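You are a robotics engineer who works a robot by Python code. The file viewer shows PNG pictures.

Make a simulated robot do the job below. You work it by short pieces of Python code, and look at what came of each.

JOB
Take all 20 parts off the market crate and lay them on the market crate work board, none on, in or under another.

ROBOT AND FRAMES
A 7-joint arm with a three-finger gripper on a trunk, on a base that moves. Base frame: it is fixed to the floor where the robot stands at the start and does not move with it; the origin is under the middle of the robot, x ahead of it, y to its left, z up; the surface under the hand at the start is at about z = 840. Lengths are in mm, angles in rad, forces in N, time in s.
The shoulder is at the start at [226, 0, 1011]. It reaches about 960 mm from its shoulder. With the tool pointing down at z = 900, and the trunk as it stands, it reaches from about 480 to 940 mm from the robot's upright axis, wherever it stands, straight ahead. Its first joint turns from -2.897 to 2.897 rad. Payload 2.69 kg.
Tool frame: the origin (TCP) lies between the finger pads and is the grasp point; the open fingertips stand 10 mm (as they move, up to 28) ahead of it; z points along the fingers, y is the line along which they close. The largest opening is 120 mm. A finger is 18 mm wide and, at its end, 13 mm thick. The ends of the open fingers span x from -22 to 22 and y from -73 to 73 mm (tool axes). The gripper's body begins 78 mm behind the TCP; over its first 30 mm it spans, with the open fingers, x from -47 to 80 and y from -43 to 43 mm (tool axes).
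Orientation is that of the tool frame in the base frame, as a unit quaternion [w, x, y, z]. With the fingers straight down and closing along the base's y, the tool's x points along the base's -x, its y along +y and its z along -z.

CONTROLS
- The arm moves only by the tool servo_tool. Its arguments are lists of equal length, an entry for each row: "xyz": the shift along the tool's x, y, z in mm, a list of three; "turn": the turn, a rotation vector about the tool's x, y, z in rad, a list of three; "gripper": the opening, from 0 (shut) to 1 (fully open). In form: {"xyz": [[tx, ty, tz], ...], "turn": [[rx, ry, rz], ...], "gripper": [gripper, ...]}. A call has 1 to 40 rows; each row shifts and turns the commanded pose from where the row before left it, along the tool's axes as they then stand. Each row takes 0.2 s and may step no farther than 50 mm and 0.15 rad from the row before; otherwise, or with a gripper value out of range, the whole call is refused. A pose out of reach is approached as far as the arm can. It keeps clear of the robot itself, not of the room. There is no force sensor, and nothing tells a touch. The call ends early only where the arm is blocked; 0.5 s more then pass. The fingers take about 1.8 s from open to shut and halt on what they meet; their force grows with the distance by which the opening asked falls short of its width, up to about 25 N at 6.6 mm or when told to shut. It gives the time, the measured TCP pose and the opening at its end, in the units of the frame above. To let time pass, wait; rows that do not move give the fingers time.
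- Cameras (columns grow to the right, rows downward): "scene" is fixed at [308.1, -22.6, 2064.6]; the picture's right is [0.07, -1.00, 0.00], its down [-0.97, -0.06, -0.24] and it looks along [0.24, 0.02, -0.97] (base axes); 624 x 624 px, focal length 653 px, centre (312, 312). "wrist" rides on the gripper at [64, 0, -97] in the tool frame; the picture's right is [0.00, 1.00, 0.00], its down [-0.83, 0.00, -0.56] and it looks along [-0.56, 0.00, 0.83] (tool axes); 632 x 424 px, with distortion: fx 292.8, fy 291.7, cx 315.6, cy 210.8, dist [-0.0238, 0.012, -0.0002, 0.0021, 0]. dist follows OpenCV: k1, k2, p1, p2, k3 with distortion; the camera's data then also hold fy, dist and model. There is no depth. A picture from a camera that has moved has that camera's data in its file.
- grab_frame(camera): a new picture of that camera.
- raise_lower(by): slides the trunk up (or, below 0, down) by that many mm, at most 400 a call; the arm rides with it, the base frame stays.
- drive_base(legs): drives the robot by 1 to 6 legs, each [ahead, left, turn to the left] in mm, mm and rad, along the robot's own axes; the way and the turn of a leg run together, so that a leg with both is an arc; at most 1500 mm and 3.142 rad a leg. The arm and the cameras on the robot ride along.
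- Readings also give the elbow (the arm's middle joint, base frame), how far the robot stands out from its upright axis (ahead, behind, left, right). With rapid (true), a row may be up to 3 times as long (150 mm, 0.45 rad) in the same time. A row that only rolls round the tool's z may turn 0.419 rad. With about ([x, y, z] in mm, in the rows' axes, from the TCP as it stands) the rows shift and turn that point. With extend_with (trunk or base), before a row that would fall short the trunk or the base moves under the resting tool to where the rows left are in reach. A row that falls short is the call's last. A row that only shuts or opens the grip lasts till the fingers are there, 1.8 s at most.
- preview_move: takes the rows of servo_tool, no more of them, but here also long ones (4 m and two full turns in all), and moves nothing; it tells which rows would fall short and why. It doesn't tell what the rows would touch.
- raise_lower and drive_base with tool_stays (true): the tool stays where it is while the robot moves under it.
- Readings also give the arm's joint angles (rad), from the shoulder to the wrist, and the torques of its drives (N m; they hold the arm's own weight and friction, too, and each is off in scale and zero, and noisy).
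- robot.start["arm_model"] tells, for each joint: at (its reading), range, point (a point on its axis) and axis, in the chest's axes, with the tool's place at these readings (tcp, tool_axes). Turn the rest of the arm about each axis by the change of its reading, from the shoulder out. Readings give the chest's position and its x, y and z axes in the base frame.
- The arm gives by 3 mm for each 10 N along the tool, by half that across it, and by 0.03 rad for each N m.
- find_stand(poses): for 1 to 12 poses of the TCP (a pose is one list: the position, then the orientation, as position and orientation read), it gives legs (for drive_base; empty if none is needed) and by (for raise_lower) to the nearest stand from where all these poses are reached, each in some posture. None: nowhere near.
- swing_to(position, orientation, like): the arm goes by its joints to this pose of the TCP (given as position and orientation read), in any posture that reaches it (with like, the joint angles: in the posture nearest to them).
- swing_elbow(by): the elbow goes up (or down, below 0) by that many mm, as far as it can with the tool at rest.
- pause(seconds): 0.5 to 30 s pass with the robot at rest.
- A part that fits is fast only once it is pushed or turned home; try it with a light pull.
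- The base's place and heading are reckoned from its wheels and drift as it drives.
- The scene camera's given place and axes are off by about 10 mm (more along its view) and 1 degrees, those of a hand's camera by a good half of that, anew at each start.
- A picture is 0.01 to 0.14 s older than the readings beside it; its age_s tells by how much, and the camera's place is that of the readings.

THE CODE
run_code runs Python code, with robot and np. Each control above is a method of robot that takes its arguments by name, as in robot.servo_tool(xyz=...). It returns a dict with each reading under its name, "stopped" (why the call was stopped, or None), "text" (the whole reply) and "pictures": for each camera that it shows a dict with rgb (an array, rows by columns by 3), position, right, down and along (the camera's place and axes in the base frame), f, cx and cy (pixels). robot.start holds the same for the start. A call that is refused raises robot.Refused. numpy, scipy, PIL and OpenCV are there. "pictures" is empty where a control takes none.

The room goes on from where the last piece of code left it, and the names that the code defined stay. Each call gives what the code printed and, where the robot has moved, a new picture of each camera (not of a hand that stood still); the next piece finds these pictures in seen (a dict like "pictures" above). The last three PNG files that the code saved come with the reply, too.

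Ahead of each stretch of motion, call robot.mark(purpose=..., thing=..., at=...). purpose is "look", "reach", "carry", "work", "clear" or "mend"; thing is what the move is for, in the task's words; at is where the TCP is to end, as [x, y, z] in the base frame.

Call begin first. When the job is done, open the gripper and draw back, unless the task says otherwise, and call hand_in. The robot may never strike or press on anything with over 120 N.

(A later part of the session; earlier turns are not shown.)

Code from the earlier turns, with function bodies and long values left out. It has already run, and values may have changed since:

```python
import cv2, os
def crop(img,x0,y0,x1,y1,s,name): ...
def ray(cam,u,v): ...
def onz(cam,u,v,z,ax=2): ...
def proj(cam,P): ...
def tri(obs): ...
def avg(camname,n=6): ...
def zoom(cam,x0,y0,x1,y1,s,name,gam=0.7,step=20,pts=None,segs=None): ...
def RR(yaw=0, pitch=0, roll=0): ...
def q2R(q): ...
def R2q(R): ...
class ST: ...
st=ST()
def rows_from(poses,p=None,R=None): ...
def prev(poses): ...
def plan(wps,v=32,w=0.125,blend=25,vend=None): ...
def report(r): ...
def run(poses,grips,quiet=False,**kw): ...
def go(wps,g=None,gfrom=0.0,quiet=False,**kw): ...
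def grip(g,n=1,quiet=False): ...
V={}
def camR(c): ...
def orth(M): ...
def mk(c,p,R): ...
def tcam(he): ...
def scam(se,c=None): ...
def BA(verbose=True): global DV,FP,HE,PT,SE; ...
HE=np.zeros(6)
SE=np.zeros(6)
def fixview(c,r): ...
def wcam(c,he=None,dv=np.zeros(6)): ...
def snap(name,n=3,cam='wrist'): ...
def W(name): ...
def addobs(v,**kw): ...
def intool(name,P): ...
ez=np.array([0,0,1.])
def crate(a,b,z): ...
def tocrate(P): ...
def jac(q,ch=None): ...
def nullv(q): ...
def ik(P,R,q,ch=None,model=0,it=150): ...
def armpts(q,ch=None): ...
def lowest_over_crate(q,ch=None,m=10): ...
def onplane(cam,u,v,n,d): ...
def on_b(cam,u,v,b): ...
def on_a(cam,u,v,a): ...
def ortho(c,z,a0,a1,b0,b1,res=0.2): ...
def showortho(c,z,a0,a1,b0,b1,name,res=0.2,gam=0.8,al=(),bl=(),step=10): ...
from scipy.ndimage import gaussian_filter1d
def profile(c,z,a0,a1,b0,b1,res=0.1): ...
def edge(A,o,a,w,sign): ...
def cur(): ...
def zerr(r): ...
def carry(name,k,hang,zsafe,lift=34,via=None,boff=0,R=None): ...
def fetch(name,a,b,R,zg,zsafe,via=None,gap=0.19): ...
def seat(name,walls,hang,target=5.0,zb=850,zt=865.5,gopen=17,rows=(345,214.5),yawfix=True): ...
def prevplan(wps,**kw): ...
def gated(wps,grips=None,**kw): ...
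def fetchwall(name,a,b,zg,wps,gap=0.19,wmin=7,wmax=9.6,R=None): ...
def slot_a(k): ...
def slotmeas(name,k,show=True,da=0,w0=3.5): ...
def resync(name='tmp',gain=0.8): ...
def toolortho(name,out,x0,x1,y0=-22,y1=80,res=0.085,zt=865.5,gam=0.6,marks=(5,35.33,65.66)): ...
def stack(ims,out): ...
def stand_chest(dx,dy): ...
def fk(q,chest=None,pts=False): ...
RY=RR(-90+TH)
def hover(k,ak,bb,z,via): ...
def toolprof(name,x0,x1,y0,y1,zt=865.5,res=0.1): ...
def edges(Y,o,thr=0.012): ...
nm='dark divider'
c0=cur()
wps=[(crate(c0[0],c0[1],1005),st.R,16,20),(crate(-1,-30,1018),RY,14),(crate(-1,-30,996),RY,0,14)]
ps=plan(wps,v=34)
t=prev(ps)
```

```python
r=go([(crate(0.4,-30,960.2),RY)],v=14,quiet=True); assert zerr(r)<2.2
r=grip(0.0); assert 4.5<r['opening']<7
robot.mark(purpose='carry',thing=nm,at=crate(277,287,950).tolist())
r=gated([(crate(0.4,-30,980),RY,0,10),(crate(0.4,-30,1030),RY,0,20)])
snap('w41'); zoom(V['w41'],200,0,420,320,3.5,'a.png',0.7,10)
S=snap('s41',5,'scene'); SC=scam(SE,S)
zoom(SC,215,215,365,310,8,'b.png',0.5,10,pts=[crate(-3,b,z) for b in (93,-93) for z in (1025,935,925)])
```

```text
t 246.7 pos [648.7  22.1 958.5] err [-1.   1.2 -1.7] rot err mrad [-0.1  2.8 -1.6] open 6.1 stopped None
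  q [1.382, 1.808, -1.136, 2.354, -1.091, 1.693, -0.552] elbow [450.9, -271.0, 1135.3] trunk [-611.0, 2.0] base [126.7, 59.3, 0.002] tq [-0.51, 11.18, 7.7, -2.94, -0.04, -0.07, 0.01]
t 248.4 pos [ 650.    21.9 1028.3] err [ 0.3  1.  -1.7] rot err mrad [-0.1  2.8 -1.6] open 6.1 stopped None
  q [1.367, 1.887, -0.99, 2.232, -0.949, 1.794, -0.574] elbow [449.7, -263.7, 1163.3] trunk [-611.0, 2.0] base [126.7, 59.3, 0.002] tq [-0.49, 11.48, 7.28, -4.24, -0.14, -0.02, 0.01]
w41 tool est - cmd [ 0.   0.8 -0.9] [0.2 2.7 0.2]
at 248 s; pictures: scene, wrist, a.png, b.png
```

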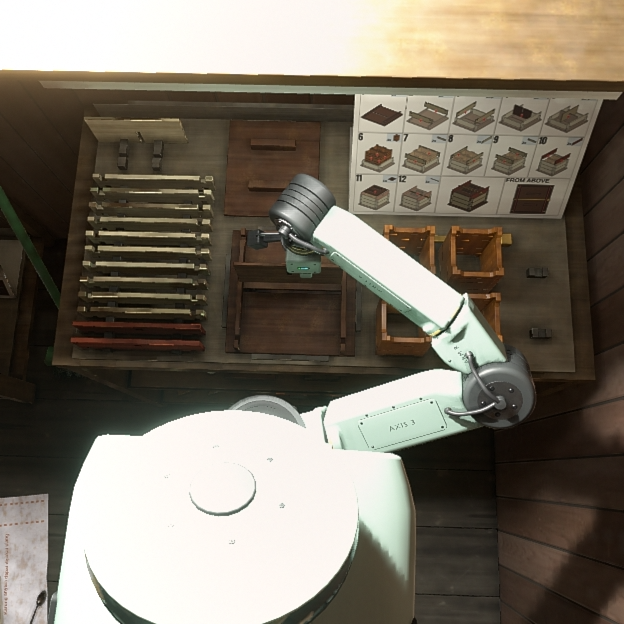

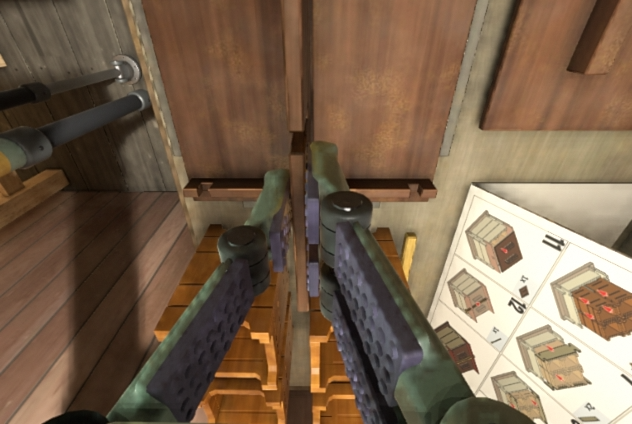

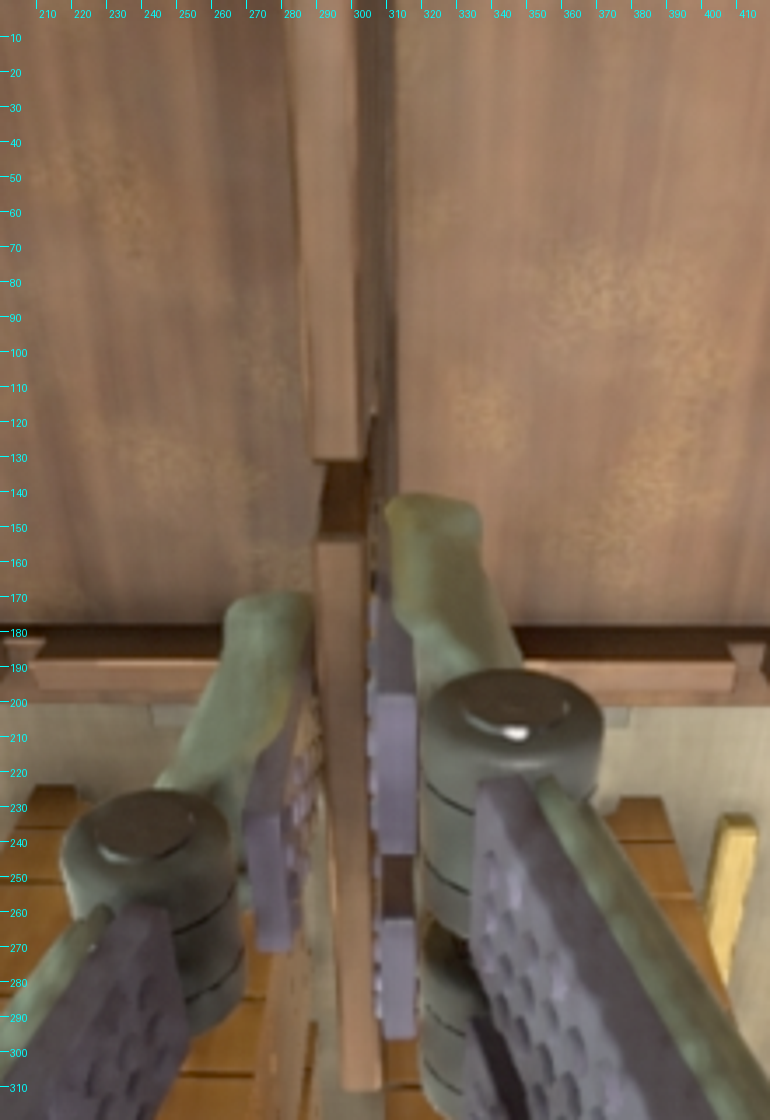

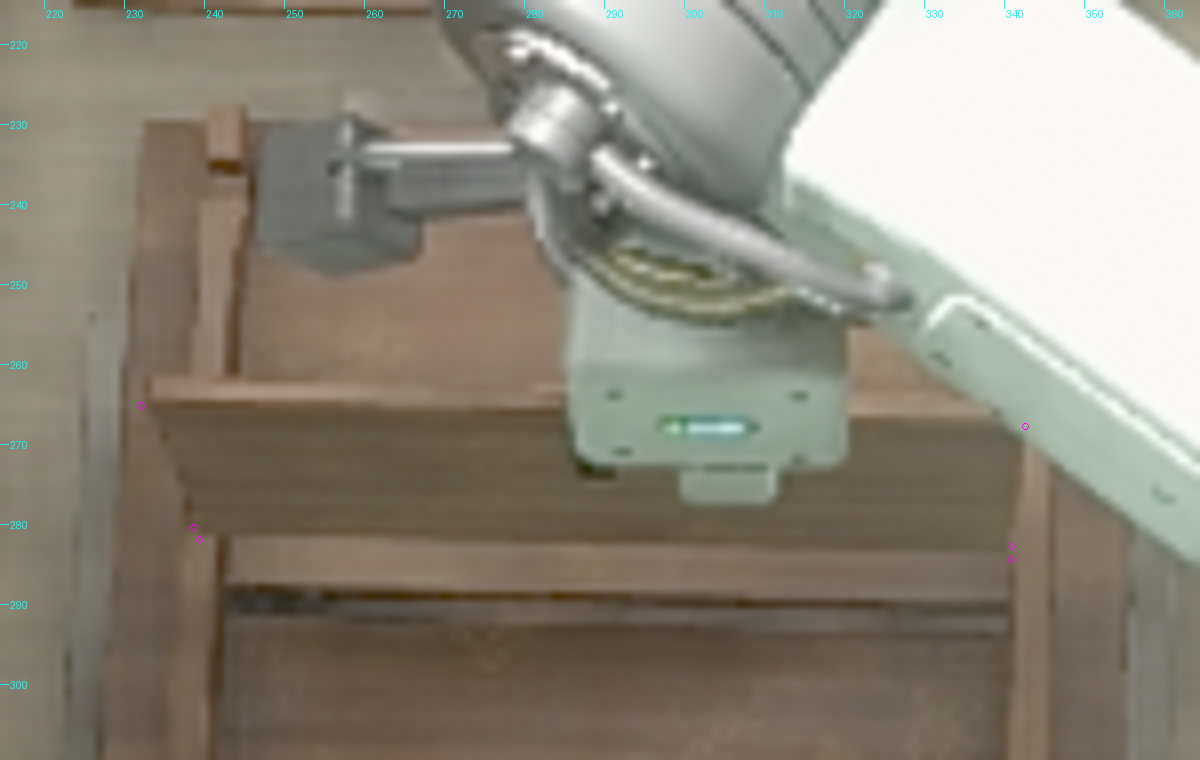

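```python
hover('d2',275.6,288.5,865.5+103+7,[(crate(225,245,1035),RY,35)])
snap('d2',6)
stack([toolortho('d2',None,54,76,y0=-35,y1=70,res=0.08,marks=(-3,3),gam=0.7),toolortho('d2',None,-18,8,y0=-35,y1=70,res=0.08,marks=(-3,3),gam=0.7)],'a.png')
for x0,x1 in ((63,72),(-1,3),(-9,0),(38,50)): print(x0,edges(*toolprof('d2',x0,x1,-35,45)))
S=snap('s42',5,'scene'); SC=scam(SE,S); t=tocrate(V['d2']['mp'])
zoom(SC,70,95,210,185,9,'b.png',0.5,10,pts=[crate(t[0]-3,b,z) for b in (t[1]+30+93,t[1]+30-93) for z in (t[2]-3.7,t[2]-95,t[2]-105)])
```

```text
t 252.3 pos [913.9 348.2 975. ] err [ 1.4 -1.5 -0.5] rot err mrad [-0.1  2.8 -1.6] open 6.1 stopped None
  q [0.086, 1.902, -1.597, 1.065, -1.264, 1.707, -0.611] elbow [694.9, 68.1, 1151.5] trunk [-611.0, 2.0] base [126.7, 59.3, 0.002] tq [-0.45, 22.11, 8.86, -1.59, -0.06, -0.12, 0.03]
d2 tool est - cmd [ 1.1 -1.7 -0.4] [0.6 1.8 0.9]
d2 tool est - cmd [ 1.1 -1.7 -0.4] [0.6 1.8 0.9]
63 [(-26.6, 2.8), (-25.6, -2.1), (-14.7, -1.8), (-3.5, -4.8), (-2.9, -5.2), (-1.9, 2.8), (2.5, -3.9), (3.7, 2.6), (5.0, -2.5), (9.6, -1.7), (10.9, 2.1), (34.7, -1.8), (36.1, 3.0), (37.7, 3.6), (41.4, 1.6), (42.3, 1.5)]
-1 [(-26.7, -4.5), (-25.7, 4.5), (-13.0, -2.9), (-3.6, -4.5), (-1.3, 2.5), (2.9, -2.5), (6.8, 1.2), (33.8, -1.5), (36.0, 7.9), (38.7, 1.3)]
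-9 [(-26.7, -2.5), (-25.6, 2.2), (-10.7, -5.2), (-10.2, -5.1), (-2.3, 3.6), (1.9, 1.5), (3.4, -3.4), (34.9, -2.1), (36.2, 6.7), (39.3, 1.5)]
38 [(-14.2, -8.3), (-13.1, 7.0), (-2.9, -3.4), (2.3, 9.0), (5.7, -1.4), (7.0, -1.8), (9.1, -1.7), (10.3, -1.3), (11.4, 2.0), (30.2, -2.7), (31.6, -2.5), (34.7, 4.1)]
at 252 s; pictures: scene, wrist, a.png, b.png
```

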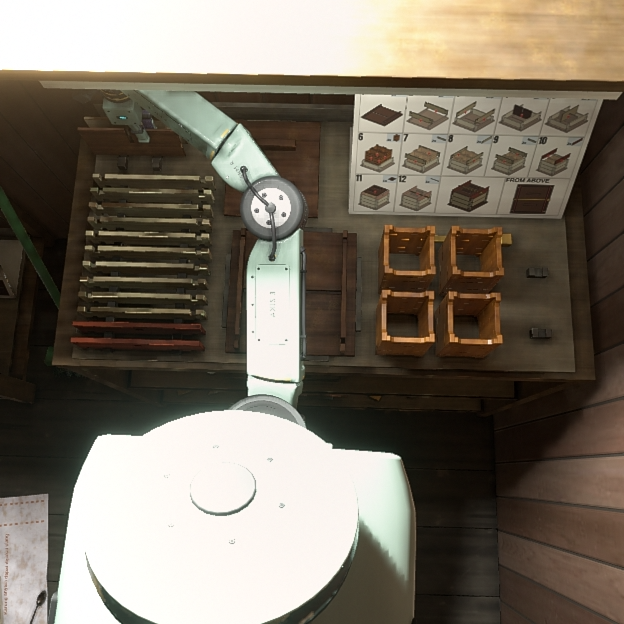

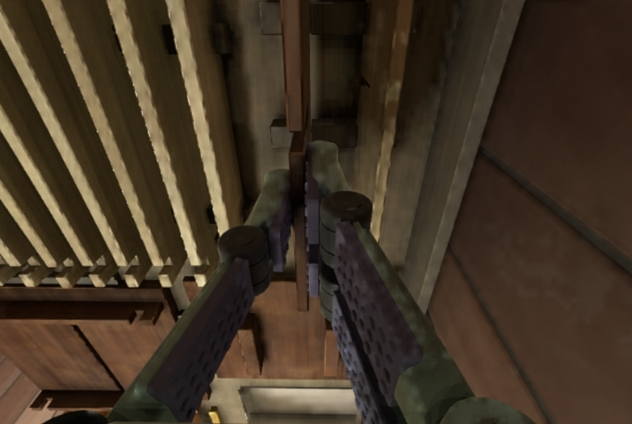

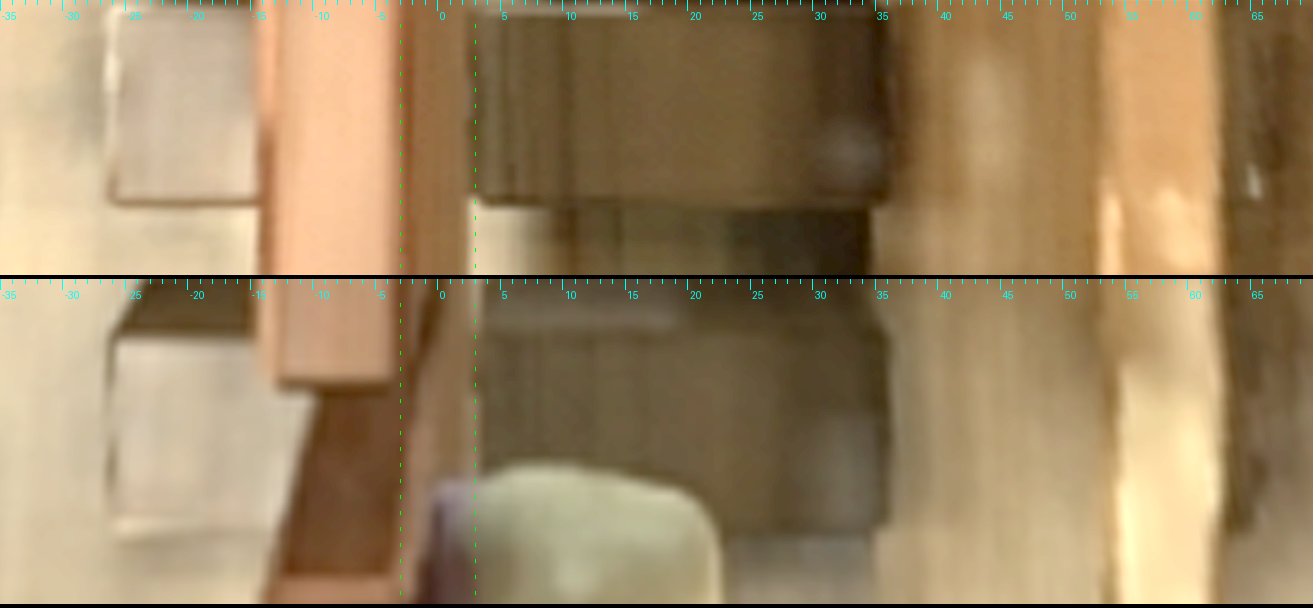

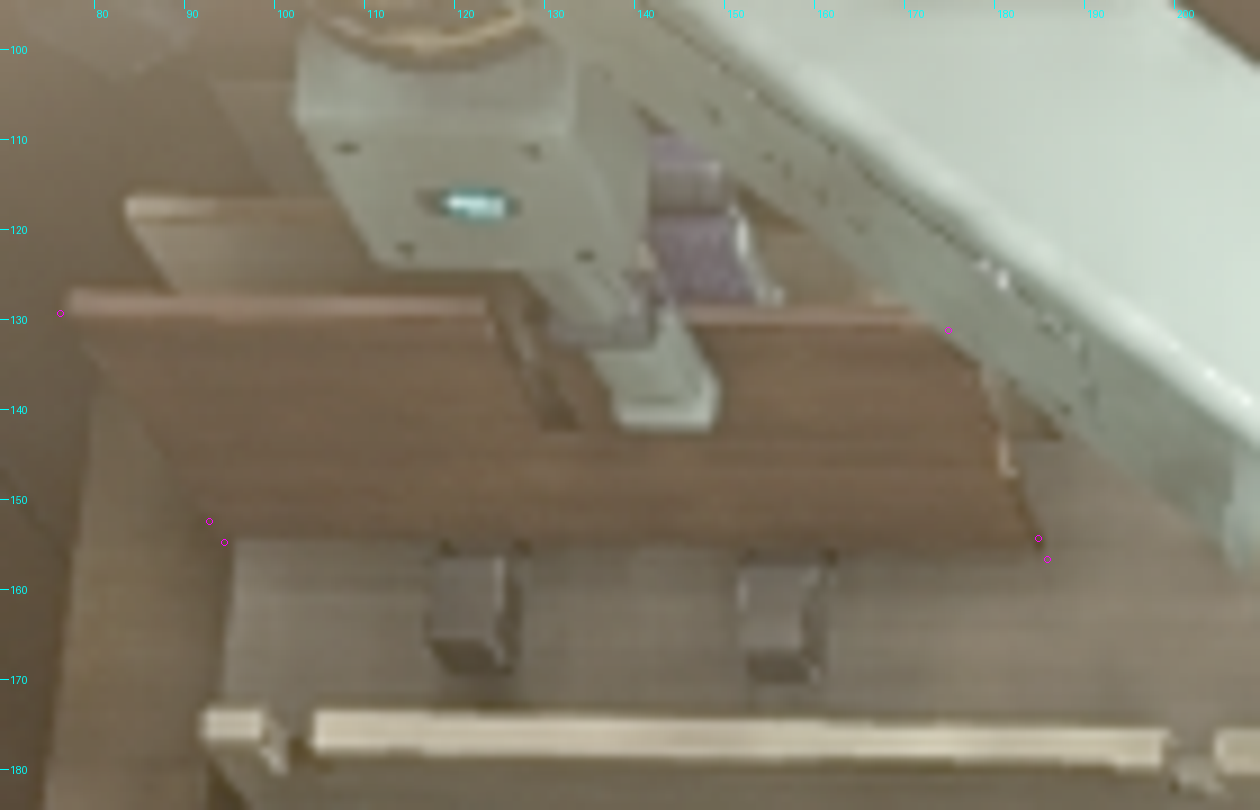

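```python
c0=cur(); a=c0[0]-0.4; hang=101.5
r=run([(crate(a,c0[1],z),RY) for z in (c0[2]-2.5,c0[2]-8.5,865.5+hang-5.5)],[0]*3,quiet=True); print('entry',zerr(r),r['joint torques'])
assert zerr(r)<1.2
r=run([(crate(a,c0[1],z),RY) for z in (955,850+hang)],[0]*2,quiet=True); print('bottom',zerr(r),r['joint torques'])
snap('w43'); zoom(V['w43'],0,0,632,424,2,'a.png',0.6,50)
```

```text
entry -0.8718643805619877 [-0.13, 22.28, 8.89, -1.32, -0.04, -0.13, -0.03]
bottom 1.251814497205487 [-0.02, 19.42, 7.65, -0.93, -0.07, -0.2, 0.06]
w43 tool est - cmd [ 0.9 -1.8  1.1] [ 0.9  1.5 -0.8]
at 254 s; pictures: scene, wrist, a.png
```

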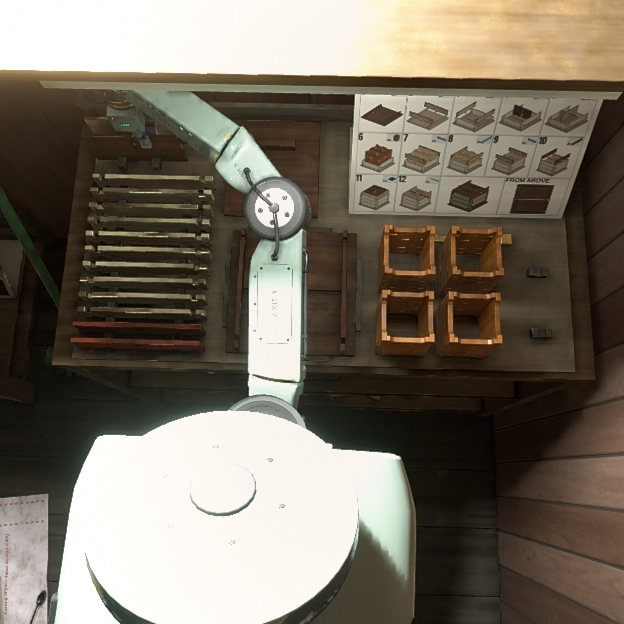

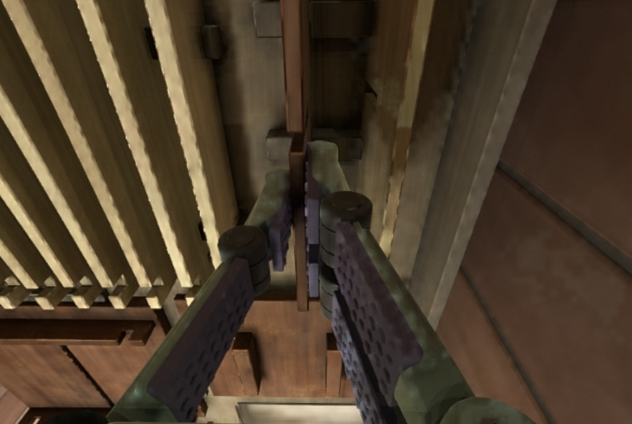

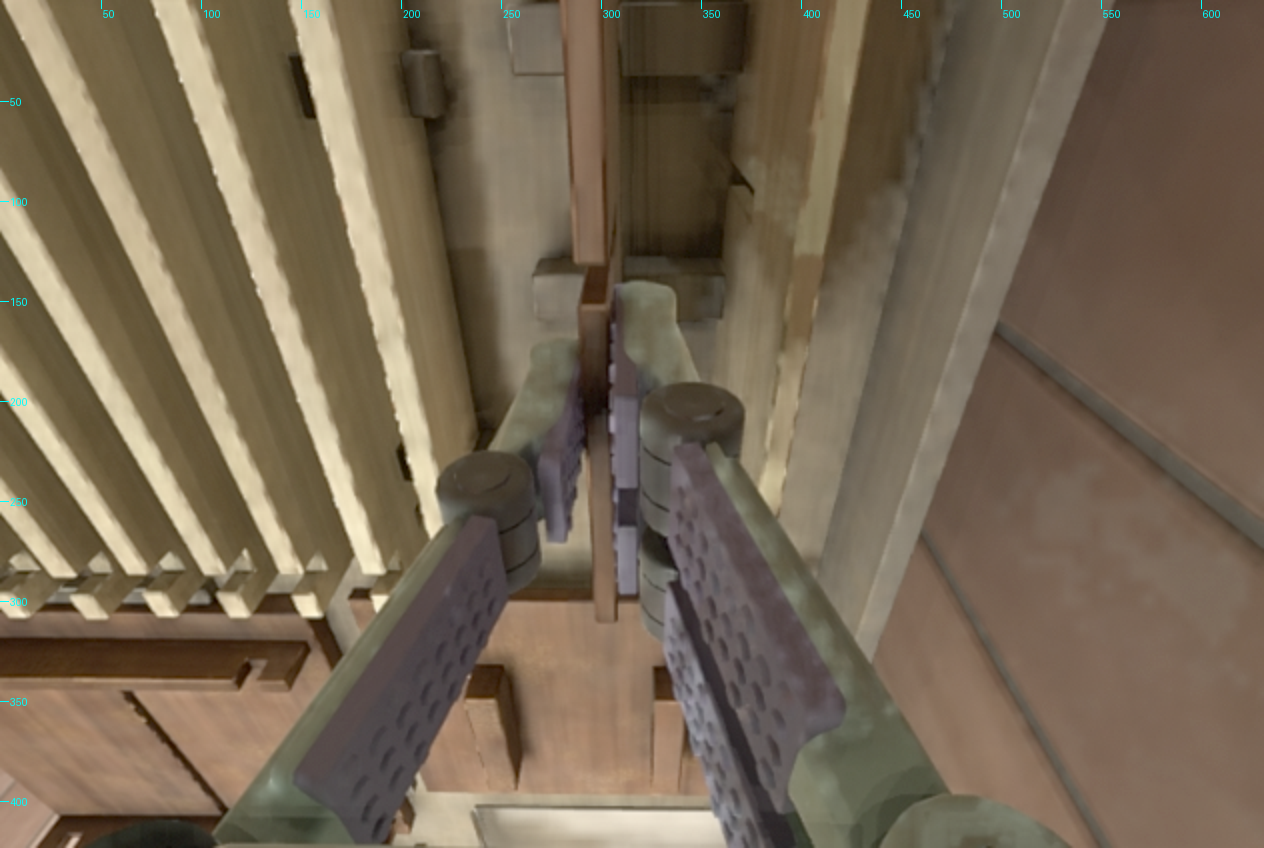

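```python
tgt=crate(70,0,1110)
robot.mark(purpose='clear',thing=nm,at=tgt.tolist())
grip(17/120,quiet=True); c0=cur()
ps=plan([(crate(c0[0],c0[1],1022),RY,18,20),(tgt,RY)],v=32); t=prev(ps); assert t.startswith('every'),t
r=run(ps,[st.g if i<6 else 1.0 for i in range(len(ps))])
S=snap('sf',5,'scene'); snap('wf')
zoom(S,55,95,330,375,4.3,'a.png',0.65,20); zoom(S,320,190,590,385,4.5,'b.png',0.65,20); zoom(V['wf'],0,0,632,424,2,'c.png',0.8,50)
```

```text
t 258.7 pos [ 718.3   54.2 1109.2] err [ 0.2  0.7 -0.8] rot err mrad [-1.4 -1.4  1.2] open 120.0 stopped None
  q [1.124, 2.007, -1.0, 1.887, -0.946, 1.909, -0.606] elbow [515.8, -213.0, 1205.7] trunk [-611.0, 2.0] base [126.7, 59.3, 0.002] tq [-1.23, 12.93, 7.71, -3.6, -0.02, 0.0, 0.02]
wf tool est - cmd [-0.1 -0.4 -1. ] [-0.4 -2.7  3.2]
at 259 s; pictures: scene, wrist, a.png, b.png, c.png
```

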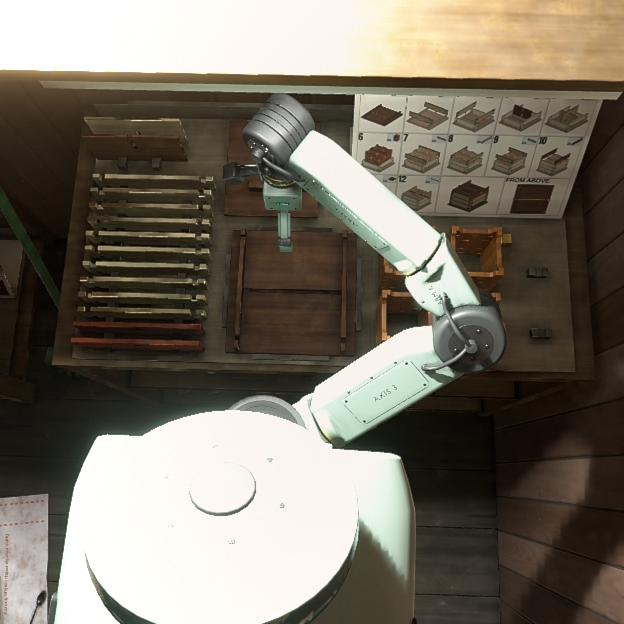

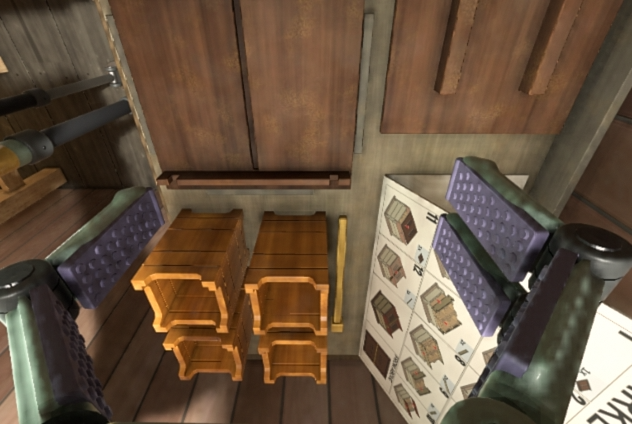

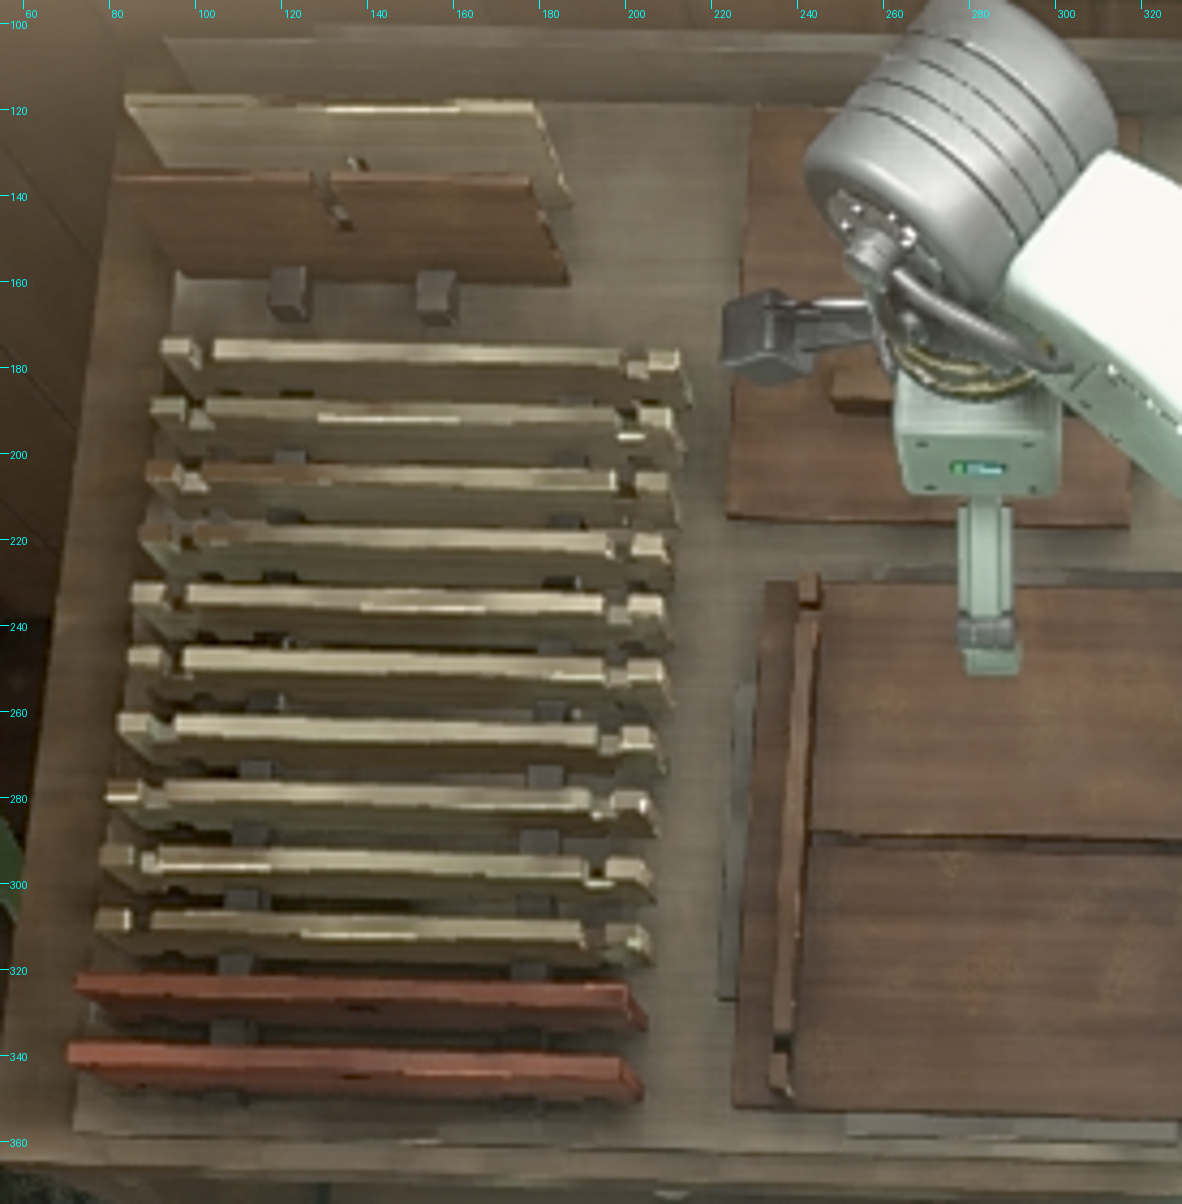

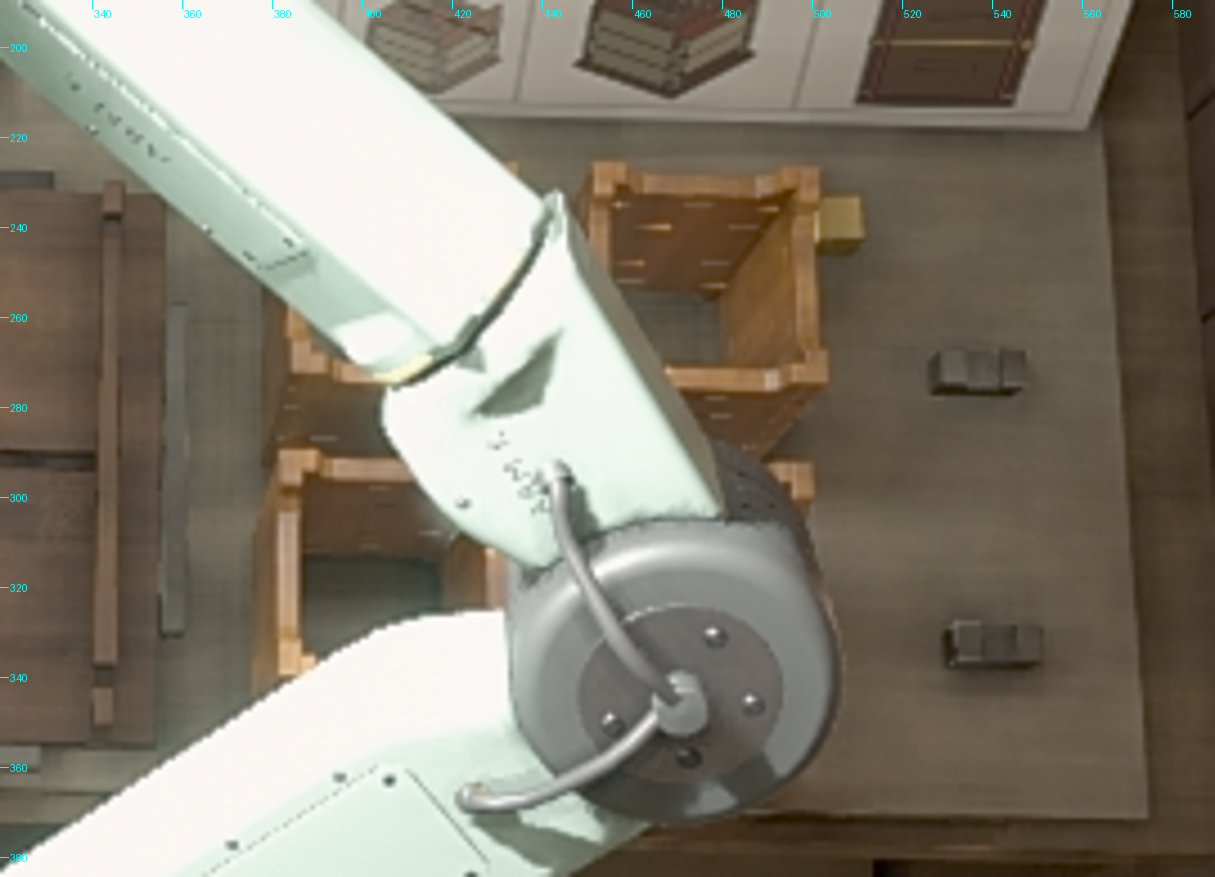

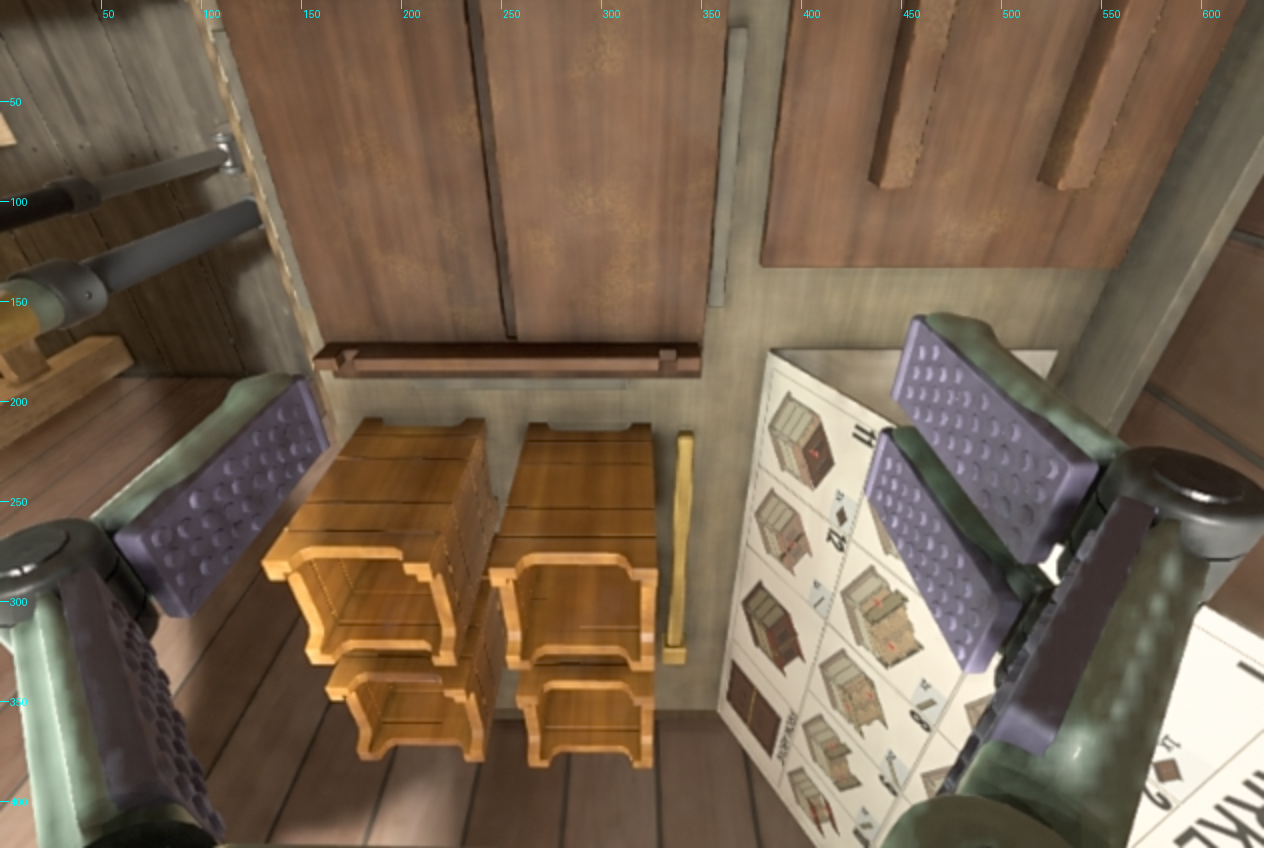

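Request:
hand_in()

```text
Handed in.
```

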